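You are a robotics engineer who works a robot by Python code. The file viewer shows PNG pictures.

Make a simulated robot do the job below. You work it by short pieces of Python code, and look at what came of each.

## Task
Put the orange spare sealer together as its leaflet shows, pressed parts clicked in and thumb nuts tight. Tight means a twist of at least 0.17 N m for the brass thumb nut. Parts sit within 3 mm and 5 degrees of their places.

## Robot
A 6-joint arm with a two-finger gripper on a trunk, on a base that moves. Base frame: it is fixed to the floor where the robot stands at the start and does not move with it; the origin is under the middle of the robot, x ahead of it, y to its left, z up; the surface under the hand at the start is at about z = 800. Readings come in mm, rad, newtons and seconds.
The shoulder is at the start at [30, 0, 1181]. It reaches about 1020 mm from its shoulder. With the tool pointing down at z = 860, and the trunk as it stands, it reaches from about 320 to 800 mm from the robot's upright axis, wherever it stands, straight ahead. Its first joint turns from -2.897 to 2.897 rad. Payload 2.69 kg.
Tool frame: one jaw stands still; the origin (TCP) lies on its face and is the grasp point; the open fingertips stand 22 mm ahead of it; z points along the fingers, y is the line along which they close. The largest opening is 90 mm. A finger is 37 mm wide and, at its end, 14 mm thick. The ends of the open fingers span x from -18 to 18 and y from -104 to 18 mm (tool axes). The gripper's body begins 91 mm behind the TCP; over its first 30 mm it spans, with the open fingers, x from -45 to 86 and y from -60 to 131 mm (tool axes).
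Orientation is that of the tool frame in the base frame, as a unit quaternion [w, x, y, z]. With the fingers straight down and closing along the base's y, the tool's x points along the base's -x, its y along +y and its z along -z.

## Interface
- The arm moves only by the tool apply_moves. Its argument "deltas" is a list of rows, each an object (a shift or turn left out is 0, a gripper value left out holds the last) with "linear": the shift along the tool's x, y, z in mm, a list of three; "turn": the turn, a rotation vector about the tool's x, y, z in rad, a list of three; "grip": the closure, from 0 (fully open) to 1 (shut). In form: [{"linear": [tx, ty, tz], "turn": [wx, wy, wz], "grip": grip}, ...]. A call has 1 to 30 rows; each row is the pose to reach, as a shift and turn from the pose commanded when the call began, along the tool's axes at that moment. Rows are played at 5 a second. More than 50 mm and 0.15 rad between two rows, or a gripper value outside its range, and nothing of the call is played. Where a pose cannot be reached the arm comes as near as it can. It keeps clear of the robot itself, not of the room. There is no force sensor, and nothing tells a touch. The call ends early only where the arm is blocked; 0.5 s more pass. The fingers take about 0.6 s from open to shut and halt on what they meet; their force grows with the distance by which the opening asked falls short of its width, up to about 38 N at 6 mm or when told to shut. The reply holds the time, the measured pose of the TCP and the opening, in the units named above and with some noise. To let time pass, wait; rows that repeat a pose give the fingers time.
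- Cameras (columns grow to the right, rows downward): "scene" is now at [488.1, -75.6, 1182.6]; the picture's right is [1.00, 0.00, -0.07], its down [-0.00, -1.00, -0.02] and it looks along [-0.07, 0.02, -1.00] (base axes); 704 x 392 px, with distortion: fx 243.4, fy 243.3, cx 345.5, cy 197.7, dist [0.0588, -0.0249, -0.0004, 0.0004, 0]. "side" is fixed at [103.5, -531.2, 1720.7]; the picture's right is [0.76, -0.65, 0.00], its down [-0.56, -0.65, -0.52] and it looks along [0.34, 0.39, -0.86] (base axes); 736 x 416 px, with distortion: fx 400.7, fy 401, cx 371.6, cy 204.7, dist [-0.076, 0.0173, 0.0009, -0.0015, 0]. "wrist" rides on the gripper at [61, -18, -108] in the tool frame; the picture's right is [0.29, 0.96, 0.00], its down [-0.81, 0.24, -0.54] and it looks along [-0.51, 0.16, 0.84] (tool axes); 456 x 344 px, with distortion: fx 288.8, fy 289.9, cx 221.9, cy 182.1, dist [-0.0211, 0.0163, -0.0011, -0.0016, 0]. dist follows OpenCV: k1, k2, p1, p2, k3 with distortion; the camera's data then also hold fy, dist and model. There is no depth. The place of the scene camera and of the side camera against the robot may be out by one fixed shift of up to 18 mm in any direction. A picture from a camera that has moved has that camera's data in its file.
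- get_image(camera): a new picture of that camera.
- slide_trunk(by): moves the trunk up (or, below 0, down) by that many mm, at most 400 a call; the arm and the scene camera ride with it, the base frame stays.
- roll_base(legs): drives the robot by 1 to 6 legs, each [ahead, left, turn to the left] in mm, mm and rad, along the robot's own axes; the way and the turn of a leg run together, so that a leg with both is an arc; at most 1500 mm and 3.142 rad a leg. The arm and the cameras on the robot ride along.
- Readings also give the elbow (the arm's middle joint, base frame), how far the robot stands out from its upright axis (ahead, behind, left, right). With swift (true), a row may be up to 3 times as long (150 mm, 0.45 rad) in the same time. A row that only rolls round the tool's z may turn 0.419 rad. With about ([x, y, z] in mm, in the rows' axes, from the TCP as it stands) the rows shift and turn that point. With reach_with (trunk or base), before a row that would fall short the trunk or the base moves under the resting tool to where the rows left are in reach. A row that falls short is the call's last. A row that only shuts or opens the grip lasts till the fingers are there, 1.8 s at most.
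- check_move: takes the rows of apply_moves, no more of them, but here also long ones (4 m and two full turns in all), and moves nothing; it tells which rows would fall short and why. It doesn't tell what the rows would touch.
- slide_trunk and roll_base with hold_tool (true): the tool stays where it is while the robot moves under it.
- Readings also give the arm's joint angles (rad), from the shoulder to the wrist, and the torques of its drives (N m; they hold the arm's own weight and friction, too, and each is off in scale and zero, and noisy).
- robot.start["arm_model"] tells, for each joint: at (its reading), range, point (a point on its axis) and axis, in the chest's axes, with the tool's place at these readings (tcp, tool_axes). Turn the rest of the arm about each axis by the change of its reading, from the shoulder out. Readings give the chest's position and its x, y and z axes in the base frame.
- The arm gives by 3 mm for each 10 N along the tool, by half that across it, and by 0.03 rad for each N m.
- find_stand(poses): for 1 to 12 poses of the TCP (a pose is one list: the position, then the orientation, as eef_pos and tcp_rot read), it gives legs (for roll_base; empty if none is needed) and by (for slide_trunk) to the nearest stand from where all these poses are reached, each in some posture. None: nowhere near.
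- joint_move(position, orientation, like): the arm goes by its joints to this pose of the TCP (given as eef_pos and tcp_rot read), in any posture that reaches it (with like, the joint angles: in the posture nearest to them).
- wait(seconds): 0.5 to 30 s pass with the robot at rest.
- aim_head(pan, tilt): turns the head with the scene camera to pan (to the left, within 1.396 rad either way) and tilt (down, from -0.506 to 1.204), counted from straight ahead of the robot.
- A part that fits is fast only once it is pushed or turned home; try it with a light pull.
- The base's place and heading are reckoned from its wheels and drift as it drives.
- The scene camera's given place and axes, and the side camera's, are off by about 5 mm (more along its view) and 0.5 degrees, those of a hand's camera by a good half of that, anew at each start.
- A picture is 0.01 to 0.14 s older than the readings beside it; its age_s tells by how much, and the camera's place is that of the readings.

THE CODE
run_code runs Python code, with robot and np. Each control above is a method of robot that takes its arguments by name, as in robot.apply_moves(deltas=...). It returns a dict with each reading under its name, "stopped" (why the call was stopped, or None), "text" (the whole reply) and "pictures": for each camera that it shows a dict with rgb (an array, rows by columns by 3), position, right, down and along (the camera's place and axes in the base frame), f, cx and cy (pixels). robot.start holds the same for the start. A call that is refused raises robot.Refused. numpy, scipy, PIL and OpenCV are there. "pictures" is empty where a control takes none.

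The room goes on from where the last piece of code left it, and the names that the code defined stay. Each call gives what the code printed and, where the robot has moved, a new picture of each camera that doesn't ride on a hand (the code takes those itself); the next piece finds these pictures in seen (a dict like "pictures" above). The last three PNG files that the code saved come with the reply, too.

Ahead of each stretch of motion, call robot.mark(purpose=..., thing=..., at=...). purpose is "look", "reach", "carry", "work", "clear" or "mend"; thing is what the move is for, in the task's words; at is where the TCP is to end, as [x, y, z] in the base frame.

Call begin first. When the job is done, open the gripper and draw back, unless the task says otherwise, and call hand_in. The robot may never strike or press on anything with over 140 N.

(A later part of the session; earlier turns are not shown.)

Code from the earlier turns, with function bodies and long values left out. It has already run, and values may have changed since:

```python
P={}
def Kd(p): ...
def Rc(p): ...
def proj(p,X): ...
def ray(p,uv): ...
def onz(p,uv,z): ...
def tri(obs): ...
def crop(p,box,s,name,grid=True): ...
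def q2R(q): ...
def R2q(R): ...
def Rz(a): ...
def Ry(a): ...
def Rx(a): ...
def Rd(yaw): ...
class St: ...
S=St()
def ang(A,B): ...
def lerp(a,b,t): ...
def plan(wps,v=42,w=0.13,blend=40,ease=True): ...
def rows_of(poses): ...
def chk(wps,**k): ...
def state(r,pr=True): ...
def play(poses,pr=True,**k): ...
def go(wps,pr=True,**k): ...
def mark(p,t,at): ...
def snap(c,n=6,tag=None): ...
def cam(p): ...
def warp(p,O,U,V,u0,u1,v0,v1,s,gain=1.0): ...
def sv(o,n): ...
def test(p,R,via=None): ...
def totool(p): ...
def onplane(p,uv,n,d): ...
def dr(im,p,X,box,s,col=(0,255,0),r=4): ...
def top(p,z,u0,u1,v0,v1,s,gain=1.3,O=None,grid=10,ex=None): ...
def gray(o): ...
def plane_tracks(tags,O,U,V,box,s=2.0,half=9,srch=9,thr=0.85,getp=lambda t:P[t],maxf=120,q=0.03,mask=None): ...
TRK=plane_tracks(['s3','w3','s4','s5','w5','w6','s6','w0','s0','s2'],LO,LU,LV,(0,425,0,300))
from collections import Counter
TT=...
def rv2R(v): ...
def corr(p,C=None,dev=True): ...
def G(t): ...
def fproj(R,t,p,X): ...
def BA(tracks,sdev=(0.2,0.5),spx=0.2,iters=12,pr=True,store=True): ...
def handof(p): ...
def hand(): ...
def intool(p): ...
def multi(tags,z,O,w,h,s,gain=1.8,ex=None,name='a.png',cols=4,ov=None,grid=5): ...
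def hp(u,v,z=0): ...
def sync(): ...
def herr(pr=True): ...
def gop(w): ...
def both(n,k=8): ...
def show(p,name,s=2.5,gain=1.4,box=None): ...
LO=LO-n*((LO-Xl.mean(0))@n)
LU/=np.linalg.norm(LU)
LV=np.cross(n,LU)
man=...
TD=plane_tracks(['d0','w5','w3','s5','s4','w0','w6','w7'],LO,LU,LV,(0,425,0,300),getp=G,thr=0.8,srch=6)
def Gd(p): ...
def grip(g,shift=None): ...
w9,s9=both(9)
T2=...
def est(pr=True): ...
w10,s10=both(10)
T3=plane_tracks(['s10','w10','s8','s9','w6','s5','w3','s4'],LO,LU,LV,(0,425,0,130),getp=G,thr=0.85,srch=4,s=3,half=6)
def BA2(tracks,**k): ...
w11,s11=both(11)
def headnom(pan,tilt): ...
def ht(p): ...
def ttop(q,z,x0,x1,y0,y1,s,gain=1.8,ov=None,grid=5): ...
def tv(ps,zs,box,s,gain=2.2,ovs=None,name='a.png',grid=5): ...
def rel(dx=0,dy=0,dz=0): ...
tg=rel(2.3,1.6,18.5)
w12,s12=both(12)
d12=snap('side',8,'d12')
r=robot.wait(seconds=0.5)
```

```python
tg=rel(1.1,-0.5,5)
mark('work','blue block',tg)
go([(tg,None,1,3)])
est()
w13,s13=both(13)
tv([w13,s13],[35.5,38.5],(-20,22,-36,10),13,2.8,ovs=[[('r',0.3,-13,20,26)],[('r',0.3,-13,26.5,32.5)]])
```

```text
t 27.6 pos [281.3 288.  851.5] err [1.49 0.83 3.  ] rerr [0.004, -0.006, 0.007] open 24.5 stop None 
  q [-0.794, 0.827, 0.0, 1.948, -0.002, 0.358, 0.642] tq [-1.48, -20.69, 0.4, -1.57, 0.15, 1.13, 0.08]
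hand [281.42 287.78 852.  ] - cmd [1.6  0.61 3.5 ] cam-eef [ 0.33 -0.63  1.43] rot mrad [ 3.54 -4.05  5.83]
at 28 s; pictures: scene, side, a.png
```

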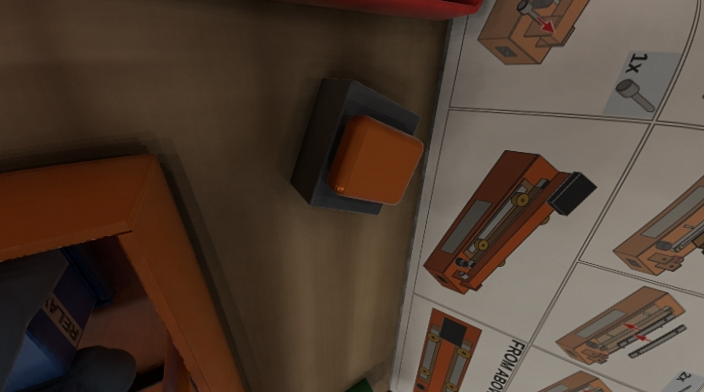

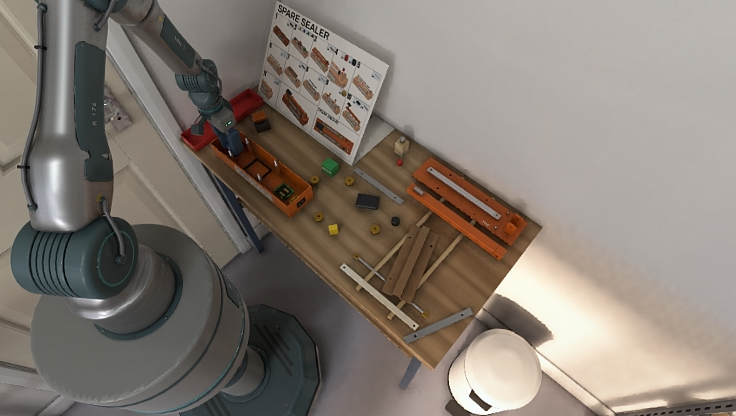

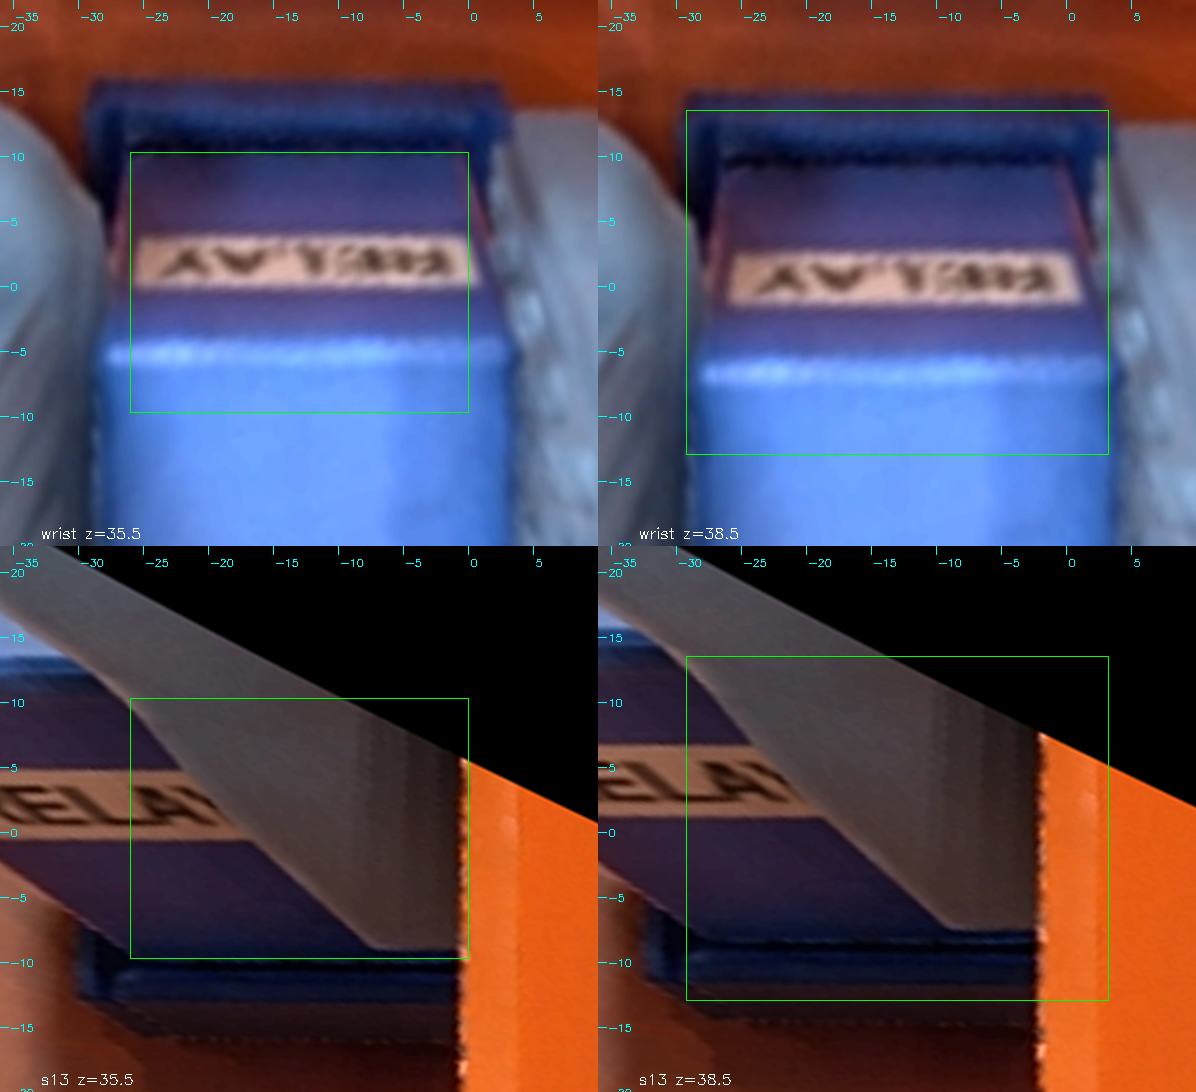

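```python
tg=S.p+[1.5,0.7,-12]
mark('work','blue block',tg)
go([(S.p+[1.5,0.7,-1],None,1,3),(tg,None,1,3.5)],blend=1)
est()
w14,s14=both(14)
tv([w14,s14],[27,35.5],(-20,22,-36,10),13,2.8,ovs=[[('r',0.3,-13,26.5,32.5)],[('r',0.3,-13,20,26)]])
```

```text
t 28.7 pos [281.7 288.1 846.4] err [0.39 0.23 9.9 ] rerr [0.0, -0.004, 0.007] open 24.5 stop None 
  q [-0.796, 0.845, 0.0, 1.932, -0.007, 0.361, 0.649] tq [-1.75, -12.92, 0.32, -0.99, 0.03, -0.08, 0.09]
hand [281.71 287.97 846.35] - cmd [0.4  0.11 9.85] cam-eef [ 0.04 -0.36 -0.15] rot mrad [-0.68 -2.89  4.54]
at 29 s; pictures: scene, side, a.png
```

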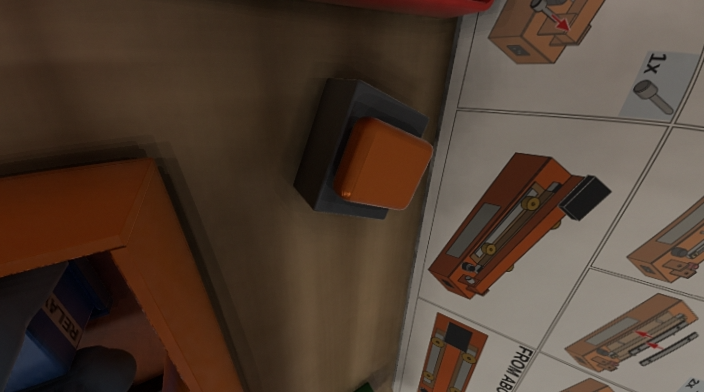

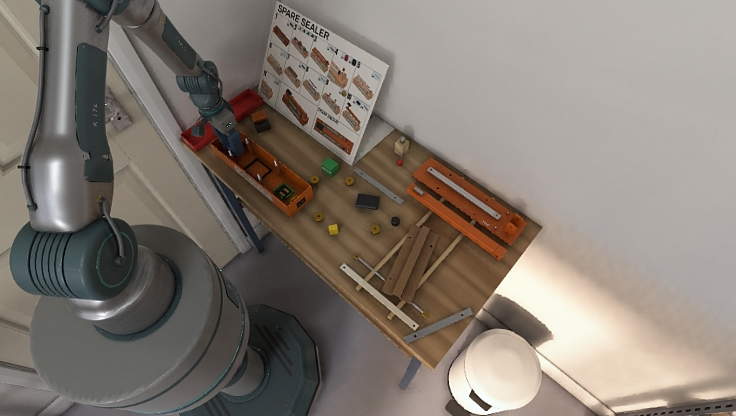

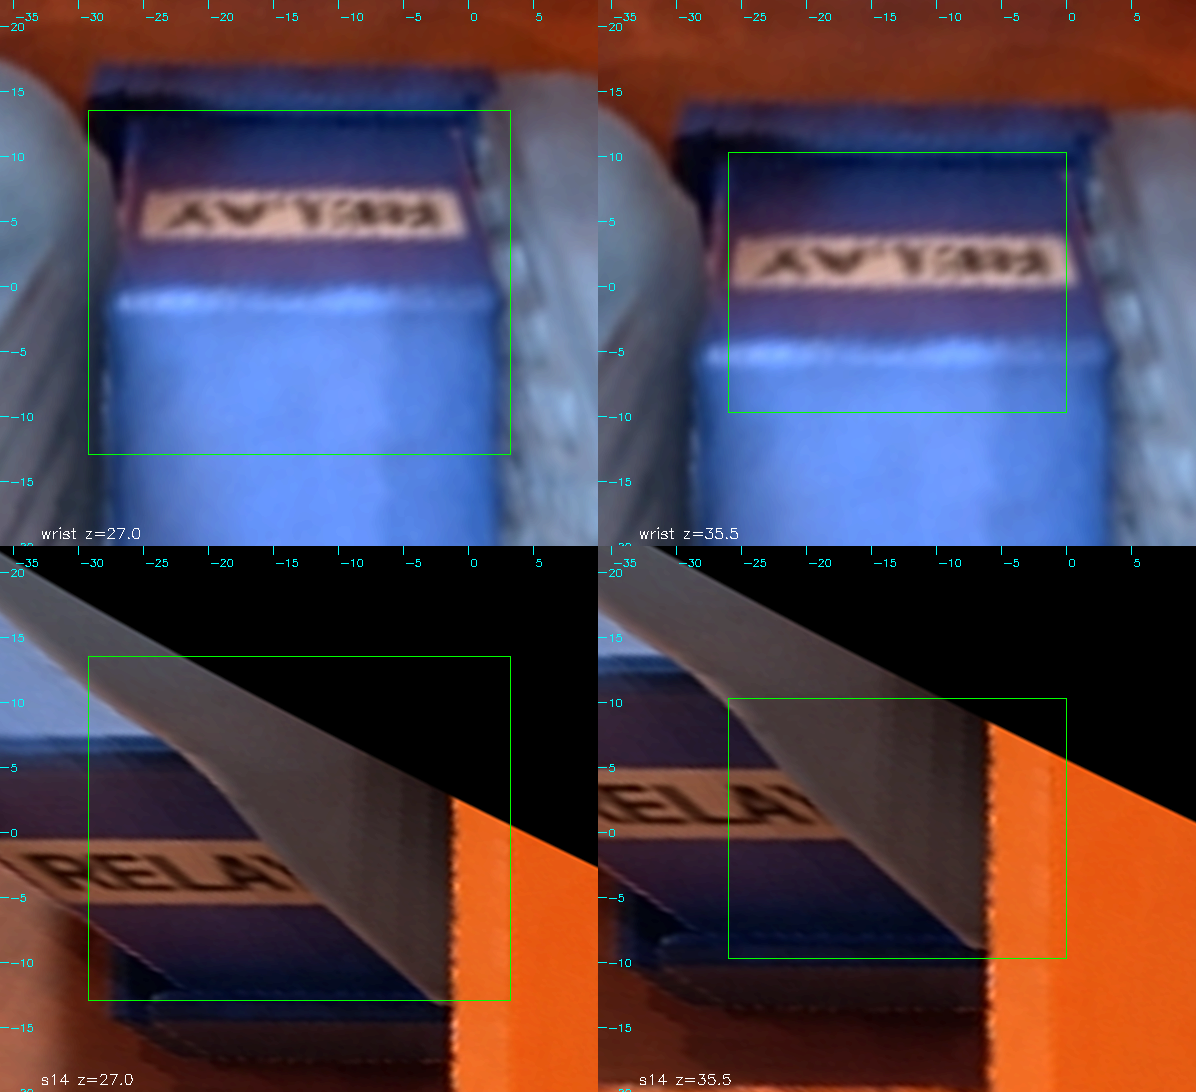

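```python
tg=S.p+[0,0,-5]
mark('work','blue block',tg)
go([(tg,None,1,2.6)])
est()
w15,s15=both(15)
tv([w15,s15],[27,35.5],(-20,22,-36,10),13,2.8,ovs=[[('r',0.3,-13,26.5,32.5)],[('r',0.3,-13,20,26)]])
```

```text
t 29.5 pos [281.7 288.1 846.2] err [ 0.39  0.23 14.7 ] rerr [-0.004, -0.004, 0.003] open 24.5 stop None 
  q [-0.796, 0.848, 0.0, 1.927, -0.012, 0.367, 0.656] tq [-1.51, -7.48, 0.27, -0.59, 0.0, -0.93, 0.14]
hand [281.15 288.2  846.46] - cmd [-0.16  0.33 14.96] cam-eef [-1.57  0.28  0.74] rot mrad [-4.43 -1.12  1.8 ]
at 30 s; pictures: scene, side, a.png
```

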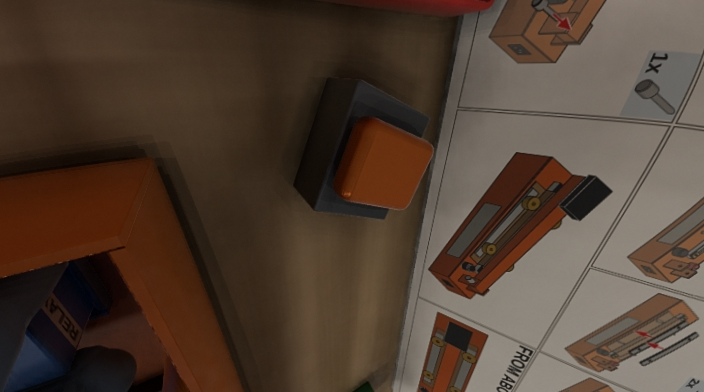

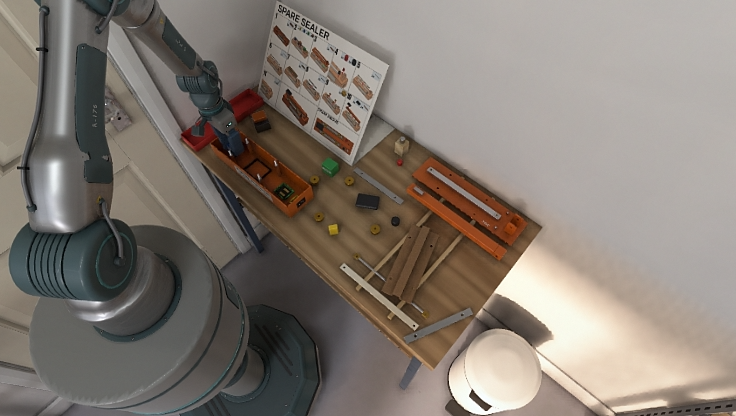

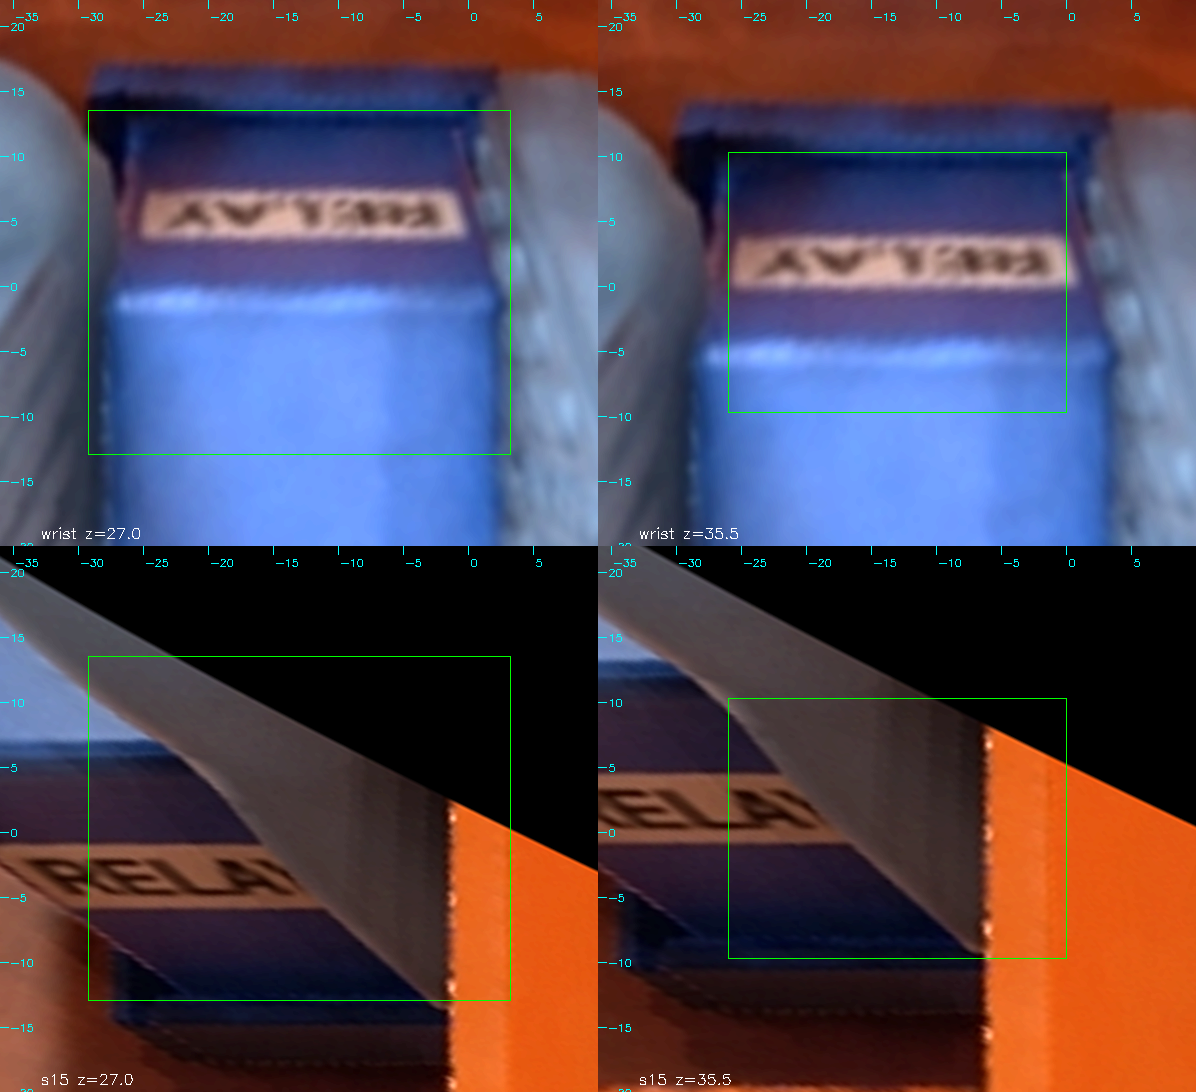

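```python
tg=np.array([S.p[0],S.p[1],849.5])
mark('work','blue block',tg)
go([(tg,None,1,6)])
est()
w16,s16=both(16)
tv([w16,s16],[27,35.5],(-20,22,-36,10),13,2.8,ovs=[[('r',0.3,-13,26.5,32.5)],[('r',0.3,-13,20,26)]])
```

```text
t 30.8 pos [281.8 287.8 847.6] err [ 0.49 -0.07 -1.9 ] rerr [0.004, 0.002, 0.003] open 24.5 stop None 
  q [-0.792, 0.836, 0.0, 1.944, 0.01, 0.354, 0.63] tq [-0.79, -29.16, 0.41, -4.88, 0.0, 0.49, 0.03]
hand [281.31 288.04 847.35] - cmd [-0.    0.17 -2.15] cam-eef [-1.4   0.68 -0.73] rot mrad [4.42 2.62 2.54]
at 31 s; pictures: scene, side, a.png
```

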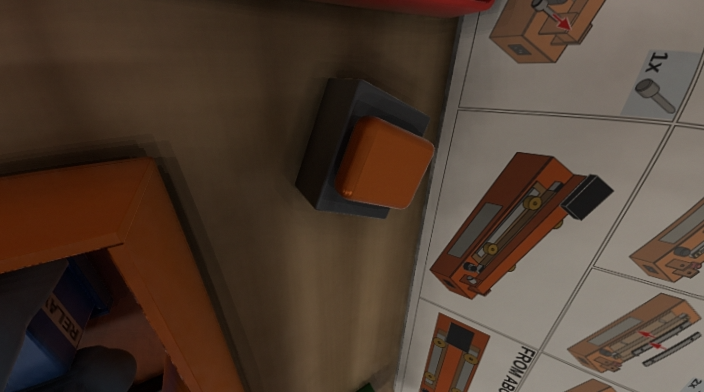

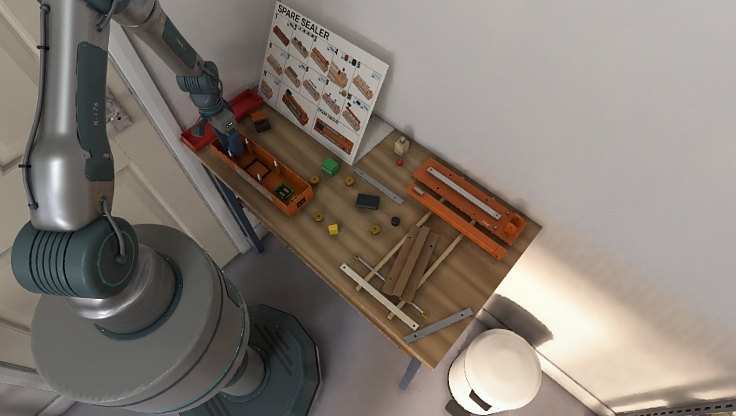

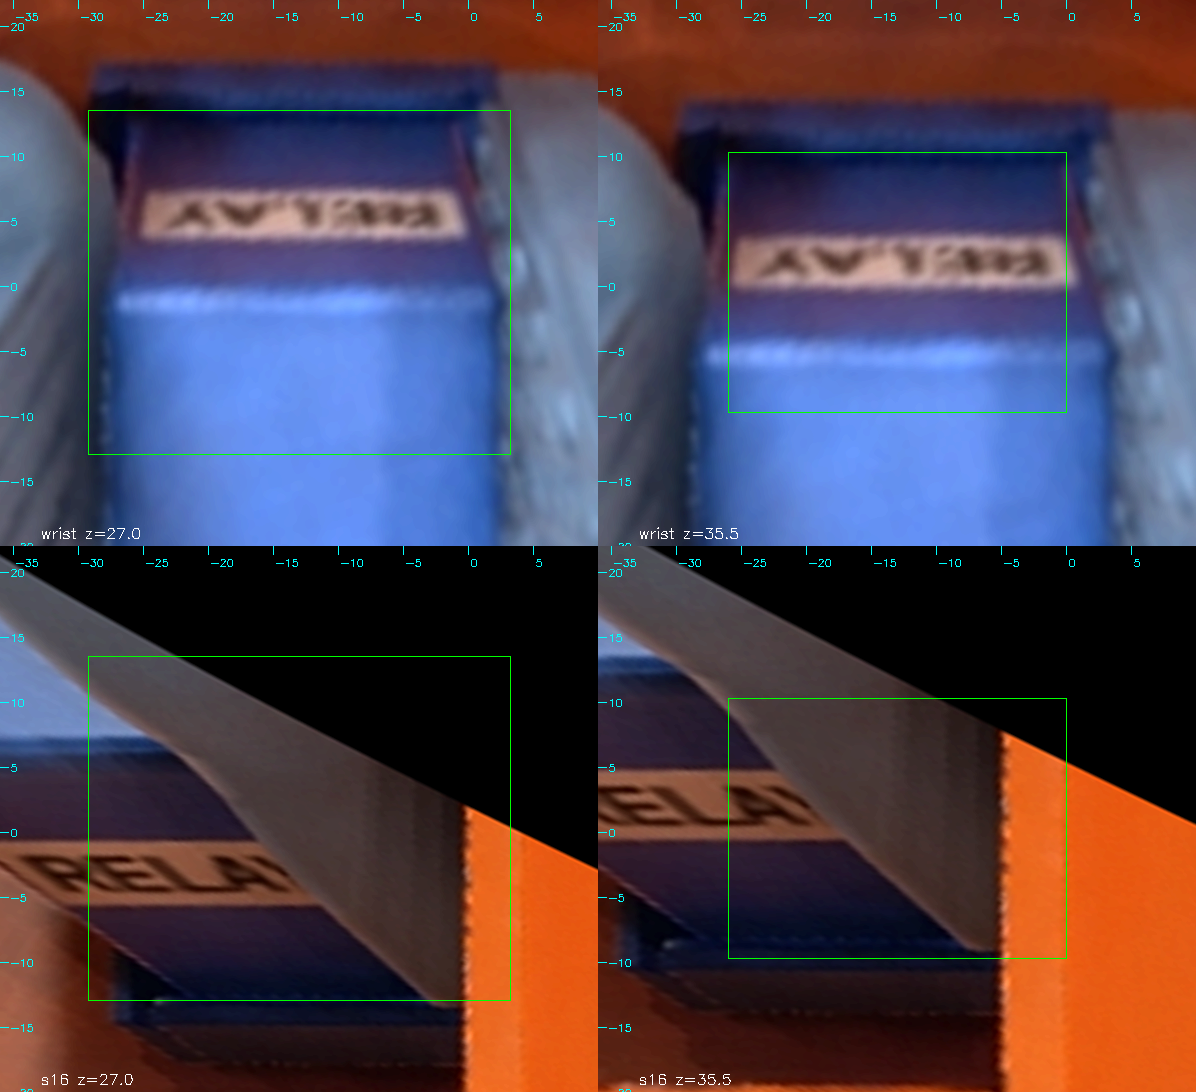

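```python
def ev(a): return np.array([np.cos(a),np.sin(a),0])
multi(['s4','s5','s6','s11','w6','w5'],833,(398,320),40,42,6,2.4,ex=ev(-0.26),name='a.png',cols=3)
multi(['s4','s5','s6','s11','w6','w5'],849,(398,320),40,42,6,2.0,ex=ev(-0.26),name='b.png',cols=3)
o1=multi(['s0','s1','s2','w0'],831,(341,-116),28,28,6,1.5,ex=ev(-0.45),name=None)
o2=multi(['s0','s5','w5','w0'],837,(450,48),28,28,6,1.6,ex=ev(0.27),name=None)
sv(np.vstack([o1,o2]),'c.png')
```

```text
at 31 s; pictures: a.png, b.png, c.png
```

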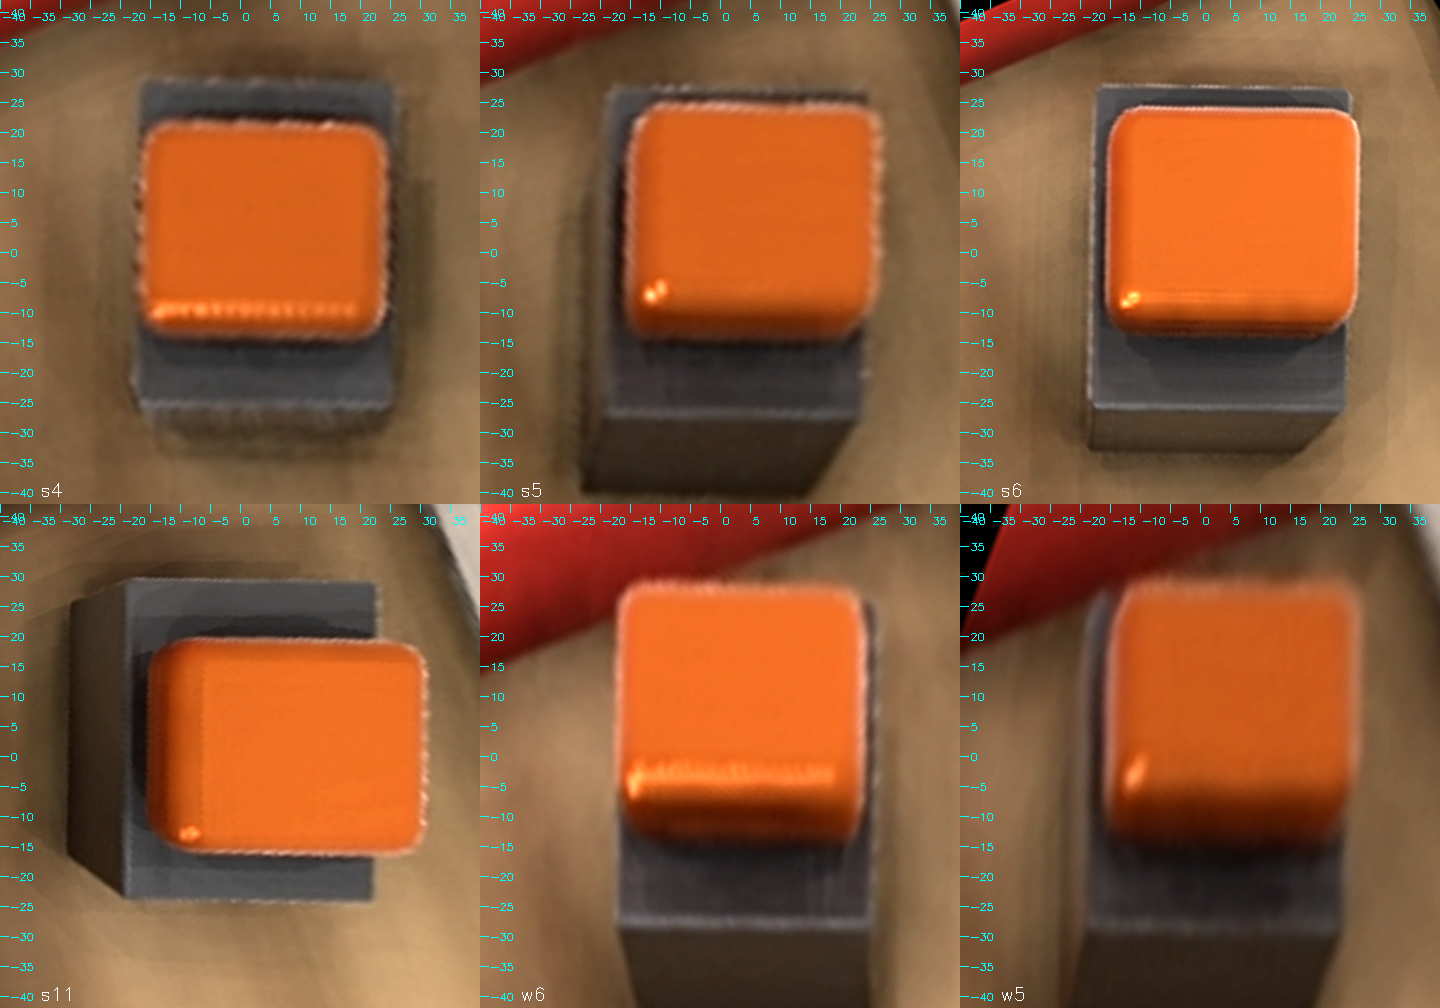

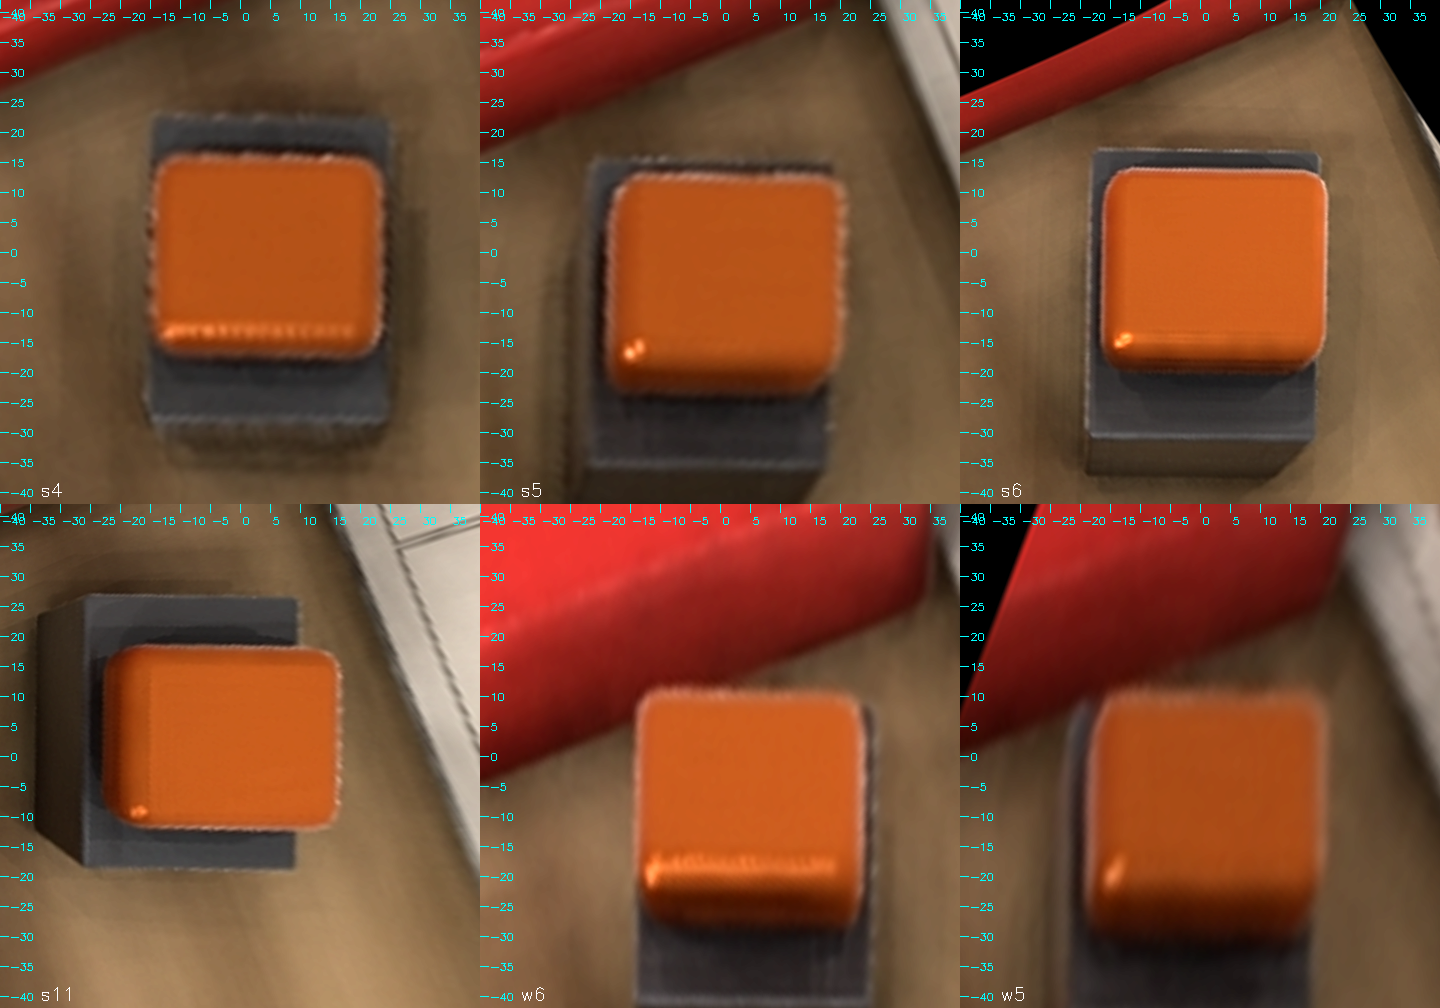

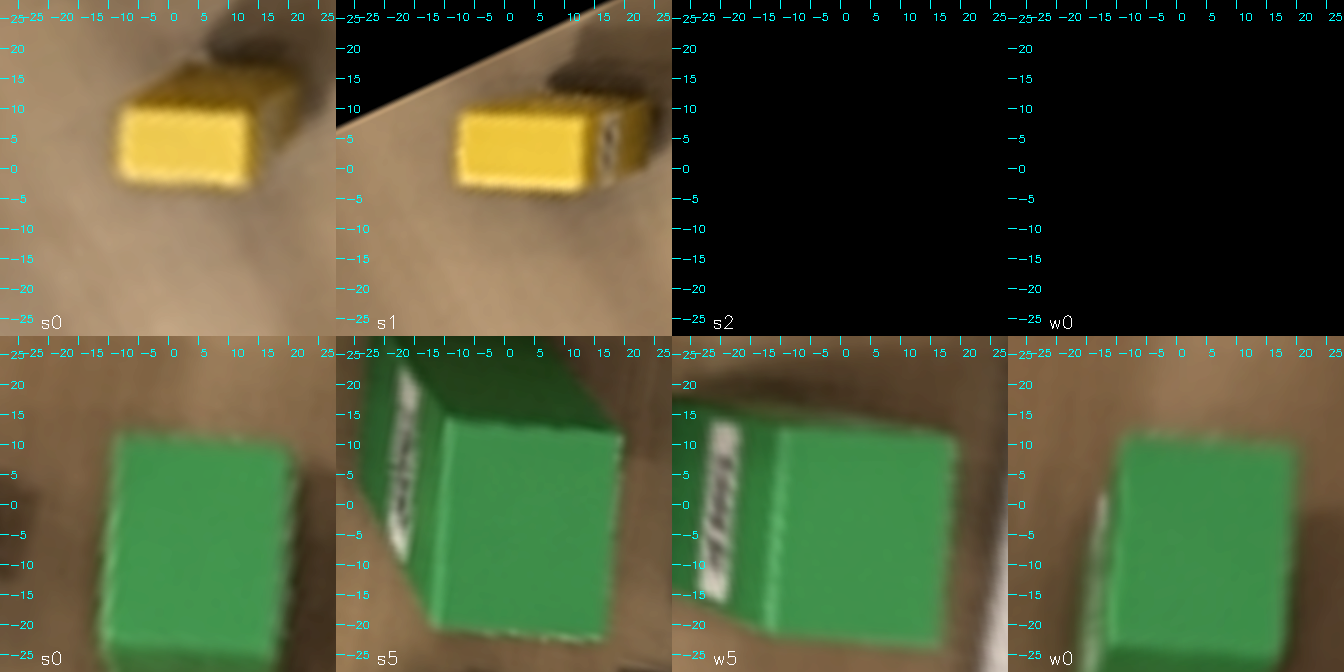

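```python
def mir(q):
    q=dict(q)
    for k in('position','right','down','along'): q[k]=q[k]*[-1,1,1]
    return q
def tri2(obs):
    A=np.zeros((3,3));b=np.zeros(3);L=[]
    for q,uv,m in obs:
        d=ray(q,uv)[0]; c=q['position'].copy()
        if m: d=d*[-1,1,1]; c=c*[-1,1,1]
        M=np.eye(3)-np.outer(d,d);A+=M;b+=M@c;L.append((M,c))
    X=np.linalg.solve(A,b); return X,[round(float(np.linalg.norm(M@(X-c))),2) for M,c in L]
for t,uv in(('s9',(71.6,257.2)),('s10',(123.3,244))):
    print(tri2([(intool(w9),(231.8,121.3),0),(ht(P[t]),uv,1)]))
a=crop(w9,(215,110,255,150),14,None); b=crop(s9,(50,235,90,275),14,None); c=crop(s10,(100,222,140,262),14,None)
sv(np.clip(np.hstack([a,b,c])*2.2,0,255).astype(np.uint8),'a.png')
T4=plane_tracks(['s11','s13','w11','w13','s8','w6','s5','w3','s4'],LO,LU,LV,(0,425,0,130),getp=G,thr=0.85,srch=4,s=3,half=6)
print(len(T4),Counter(t for k in T4 for t in k['ob']))
C=BA2(TRK+TT+man+TD+T2+T3+T4)
```

```text
(array([17.69,  1.92, 19.35]), [0.93, 0.93])
(array([16.04,  2.42, 24.25]), [0.85, 0.85])
68 Counter({'s5': 56, 'w3': 55, 's4': 50, 's11': 47, 's13': 39, 'w6': 22, 's8': 12, 'w11': 5, 'w13': 1})
{'d0': (110, 0.08), 's0': (97, 0.07), 's1': (65, 0.07), 's10': (11, 0.05), 's11': (47, 0.05), 's13': (39, 0.05), 's2': (56, 0.08), 's3': (53, 0.03), 's4': (265, 0.04), 's5': (280, 0.05), 's6': (8, 0.02), 's8': (40, 0.05), 's9': (27, 0.05), 'w0': (105, 0.06), 'w11': (5, 0.11), 'w13': (1, 0.06), 'w3': (368, 0.05), 'w5': (172, 0.06), 'w6': (102, 0.07), 'w7': (12, 0.08), 'w8': (8, 0.09), 'w9': (5, 0.13)}
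wrist [ 3.09 -1.82  0.17 -0.2  -4.7   0.41] +- [0.95 0.9  0.84 1.12 0.81 0.77]
scene [ 3.5  -0.52  1.37  3.23 -8.35 12.26] +- [0.37 0.45 0.44 0.65 0.89 0.72]
side [ 9.97 -1.3   4.32 -1.55 -3.12 -2.17] +- [1.89 1.95 1.83 1.71 1.63 1.31]
shift [ 7.26 -5.03  2.63] +- [0.82 1.03 1.03]
odo [-0.27 -0.62  1.29] +- [0.39 0.47 0.58]
{'d0': [0.0, -0.0, -0.0, -0.0, 0.0, 0.0], 's0': [-0.2, -0.1, -0.1, -0.5, -0.2, -0.4], 's1': [-0.0, -0.2, 0.3, -0.0, 0.1, -0.3], 's10': [0.1, -0.1, 0.1, -0.3, -0.0, 0.1], 's11': [0.1, -0.1, -0.1, 0.4, -0.0, -0.2], 's13': [0.1, 0.0, -0.1, 0.3, 0.1, -0.2], 's2': [-0.2, -0.1, 0.2, -0.0, -0.1, 0.6], 's3': [-0.1, 0.1, 0.3, 0.5, 0.5, -0.1], 's4': [0.1, 0.2, -0.1, -0.1, 0.2, 0.1], 's5': [0.0, -0.1, -0.3, 0.1, 0.0, -0.4], 's6': [0.1, -0.1, 0.1, 0.0, -0.1, 0.2], 's8': [0.0, 0.3, -0.2, -0.6, -0.3, 0.3], 's9': [0.0, 0.2, -0.1, -0.3, -0.3, 0.5], 'w0': [0.5, 0.3, -1.2, -0.5, -0.6, 0.4], 'w11': [-0.3, -0.0, -0.2, -0.0, 0.2, 0.0], 'w13': [-0.3, 0.4, -0.6, 0.1, 0.4, 0.2], 'w3': [-0.1, -0.2, 0.4, -0.4, 0.1, -0.2], 'w5': [-0.2, 0.3, 0.0, -0.5, 1.1, -0.1], 'w6': [0.7, -0.1, 0.6, 1.1, -0.8, -0.1], 'w7': [-0.1, -0.8, 0.6, 0.3, -0.0, -0.3], 'w8': [-0.2, -0.8, 0.7, 0.2, -0.1, -0.4], 'w9': [-0.2, 1.0, -0.5, -0.2, 0.1, 0.1]}
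at 31 s; pictures: a.png
```

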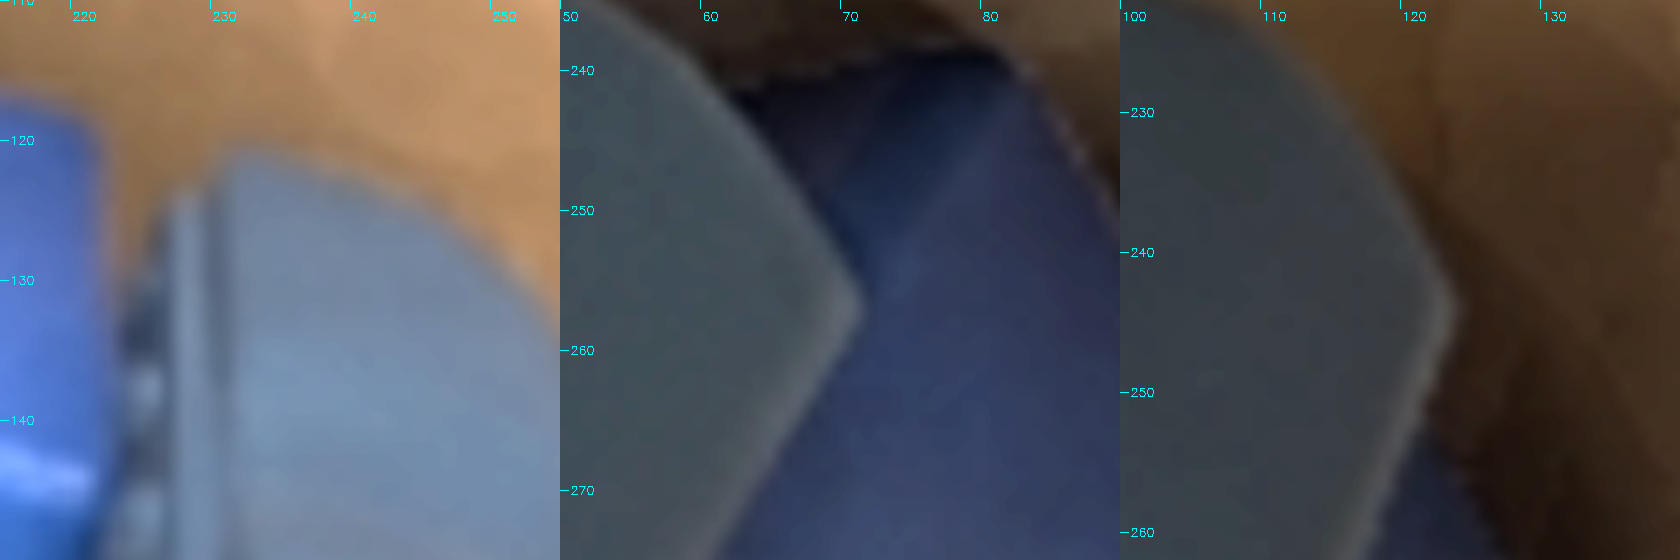

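```python
print('tray foot',onz(G('s5'),[(256,32.3),(478,39.5)],803.5),onz(G('s4'),[(150,82),(388,87.5)],803.5))
print('tray rim',tri([(G('s5'),(491,25)),(G('s4'),(394.5,79))]))
multi(['s4','s5','s6'],803.5,(402,340),60,60,4,2.0,ex=ev(-0.275),name='a.png',grid=10)
```

```text
tray foot [[203.08 356.25 803.5 ]
 [453.95 388.67 803.5 ]] [[203.11 356.01 803.5 ]
 [454.27 389.17 803.5 ]]
tray rim (array([455.29, 390.09, 823.95]), [1.09, 1.09])
at 31 s; pictures: a.png
```

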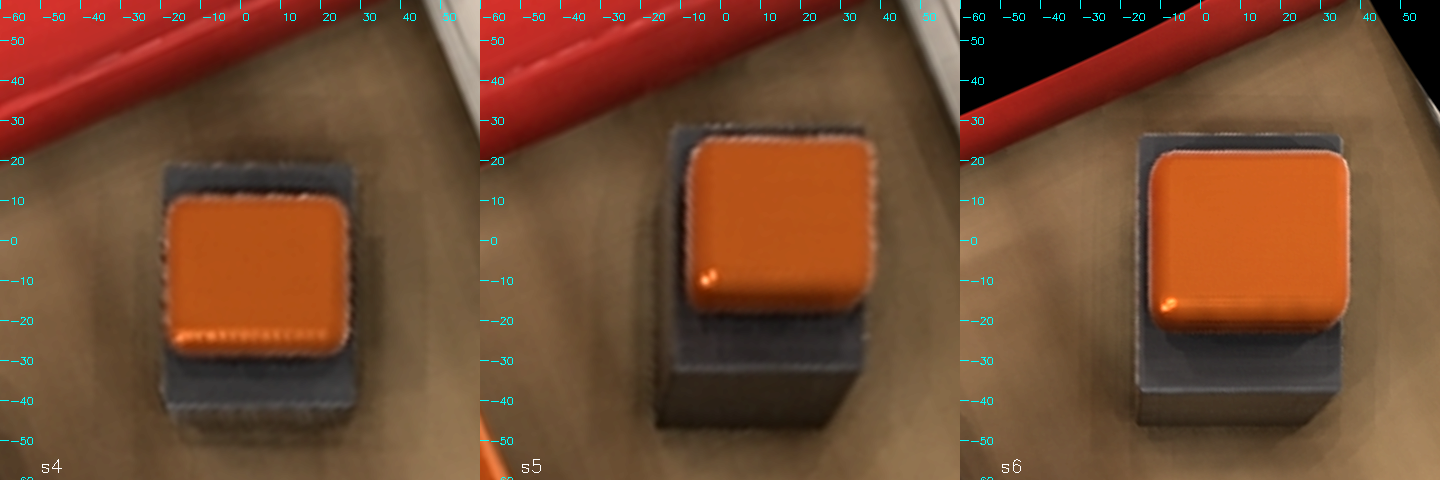

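```python
mark('clear','blue block',S.p+[0,0,70])
p0=np.array([S.p[0],S.p[1],847.0])
play([(p0,S.R,gop(30)),(p0,S.R,gop(30))],False)
Rg=Rd(np.pi-0.275); c=np.array([402.3,321.7,833.]); tg=c+Rg[:,1]*28.7
y=S.R[:,1]
wp=[(p0+y*1.5+[0,0,8],None,gop(30),10),(p0+y*1.5+[0,0,72],None,gop(30),32),(np.array([330,270,925]),Rd(1.5),gop(50)),(tg+[0,0,75],Rd(np.pi-0.4),gop(60)),(tg+[0,0,42],Rg,gop(60))]
chk(wp)
mark('reach','transformer',tg)
go(wp,blend=12)
est()
w17,s17=both(17); show(w17,'a.png',2.5,1.6); show(s17,'b.png',2,1.6)
tv([w17,s17],[44,71],(-30,32,-64,10),8,2.4,ovs=[[('r',0,-28.7,42,54)]]*2,name='c.png')
```

```text
every row is in reach
t 36.9 pos [395.  294.2 874.9] err [ 0.49  0.12 -0.1 ] rerr [-0.002, 0.0, -0.006] open 62.3 stop None 
  q [-0.665, 0.899, 0.0, 1.642, -0.002, 0.599, -2.194] tq [-1.1, -28.48, 0.76, -6.77, 0.04, 0.02, 0.06]
hand [395.06 294.18 875.17] - cmd [0.56 0.1  0.17] cam-eef [ 0.18 -0.05  0.78] rot mrad [-1.93  1.18 -6.73]
at 37 s; pictures: scene, side, a.png, b.png, c.png
```

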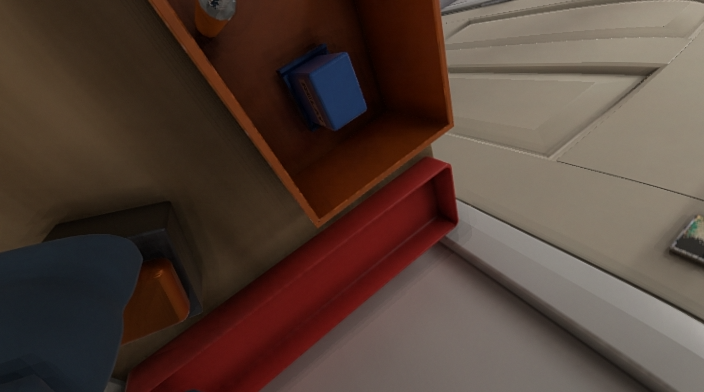

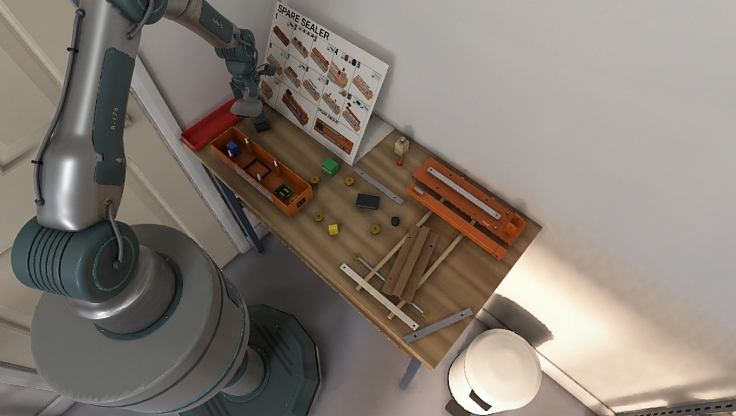

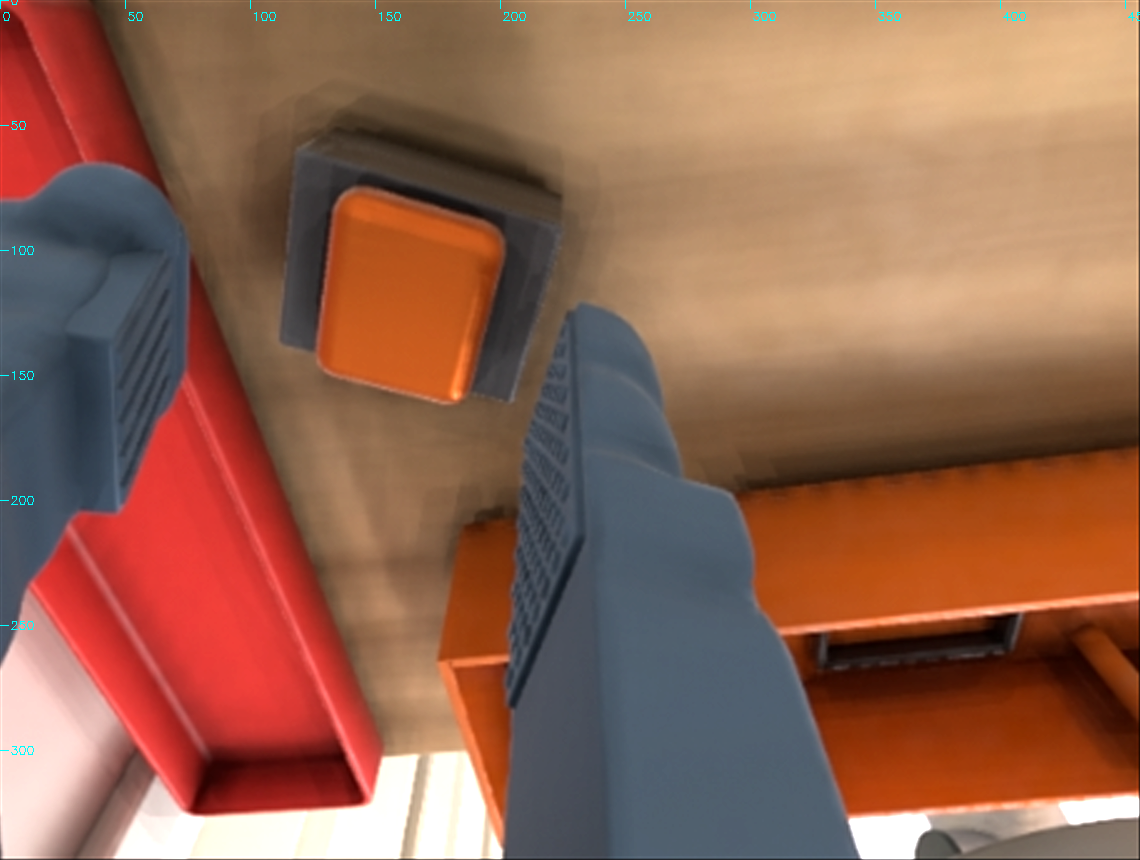

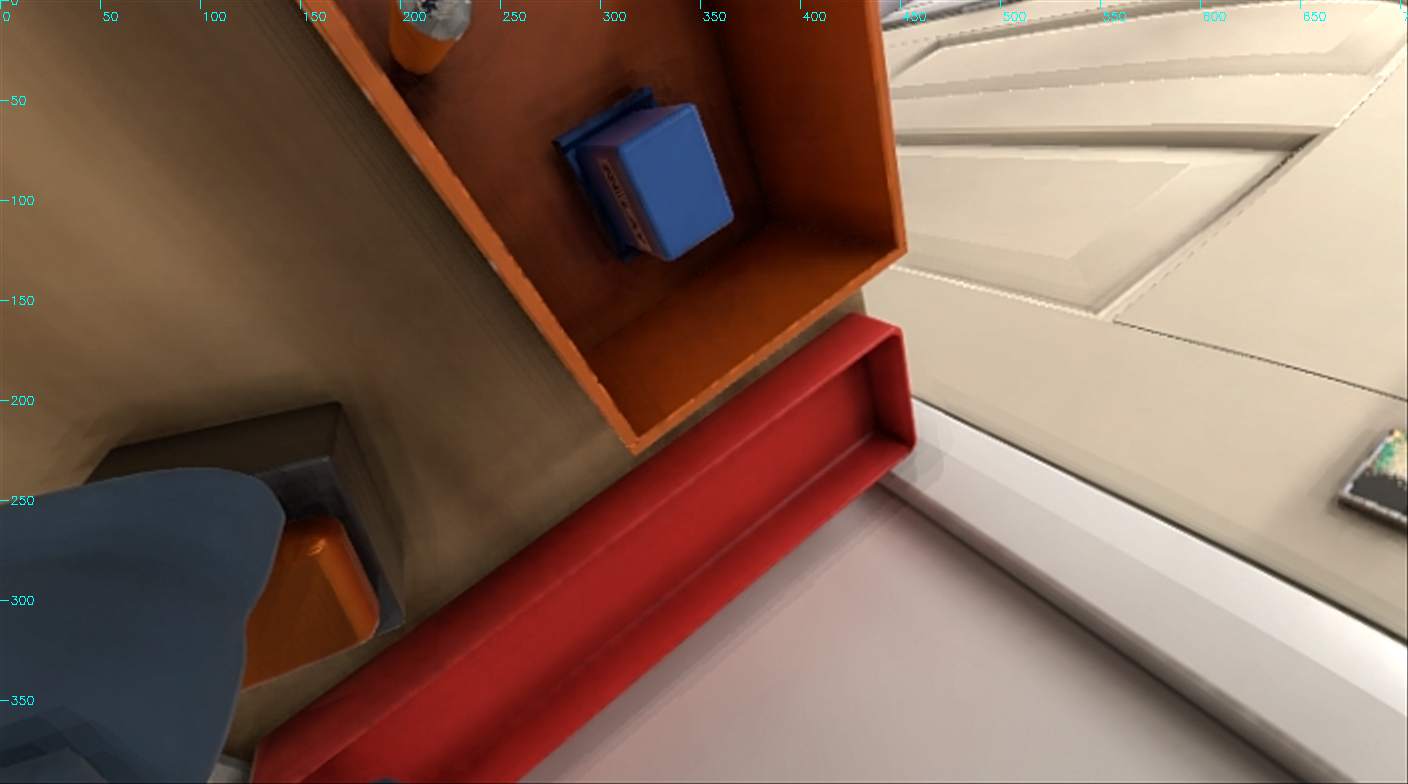

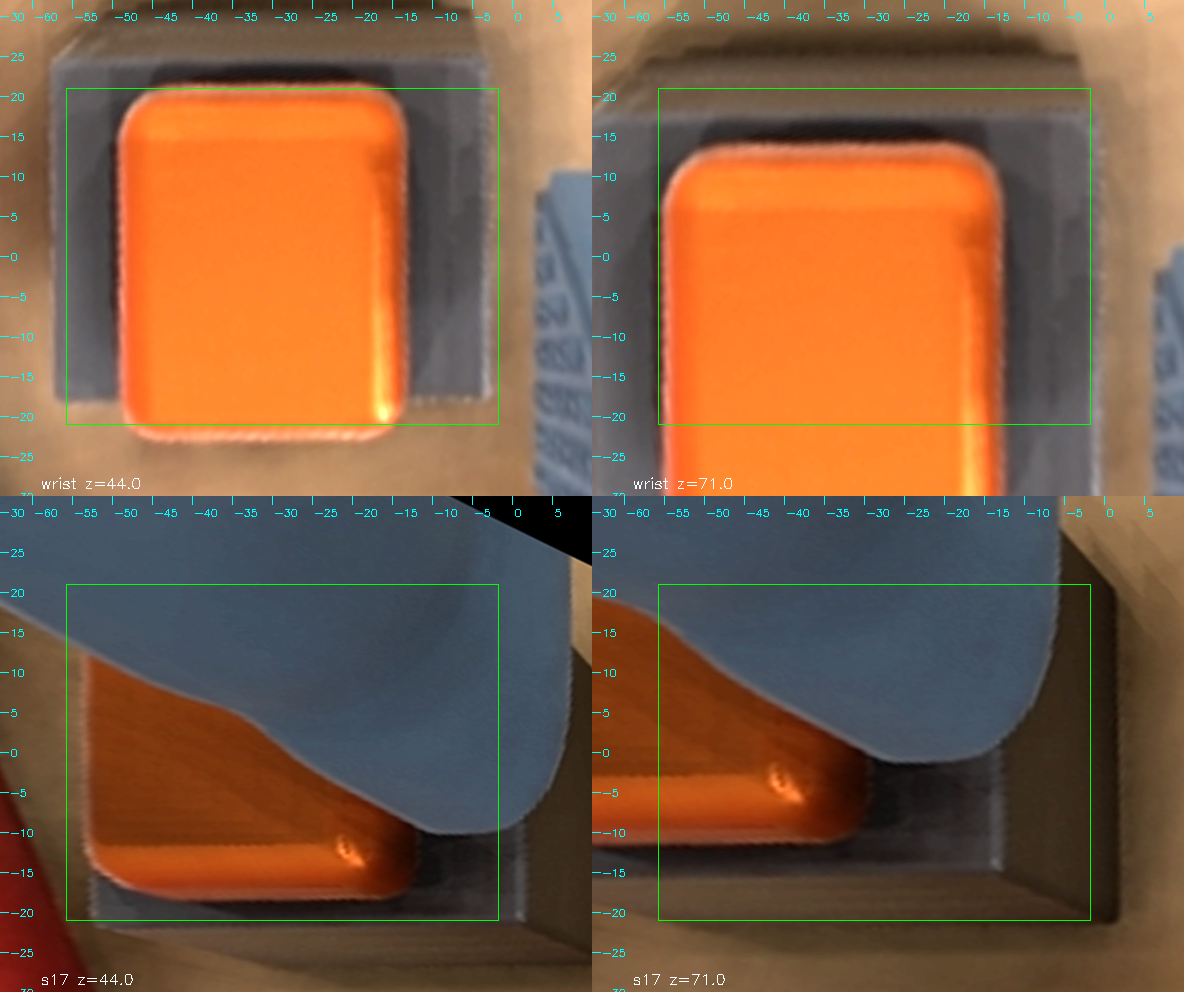

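```python
a=crop(s11,(48,245,88,285),10,None); b=crop(s17,(120,235,160,275),10,None); c=crop(s9,(50,235,90,275),10,None); d=crop(s10,(100,222,140,262),10,None)
sv(np.clip(np.hstack([a,b,c,d])*2.2,0,255).astype(np.uint8),'a.png')
multi(['s4','s5','s6','s11','w6','w17','s17','w10'],830.5,(402.3,321.7),28,34,7,2.6,ex=ev(-0.275),name='b.png',cols=4,ov=[('r',0,0,42,54)])
multi(['s4','s5','s6','s11','w11','s17','w17','s10'],861,hp(3,145),50,20,7.5,1.6,name='c.png',cols=2,ov=[('r',0,0,82,23)])
```

```text
at 37 s; pictures: a.png, b.png, c.png
```

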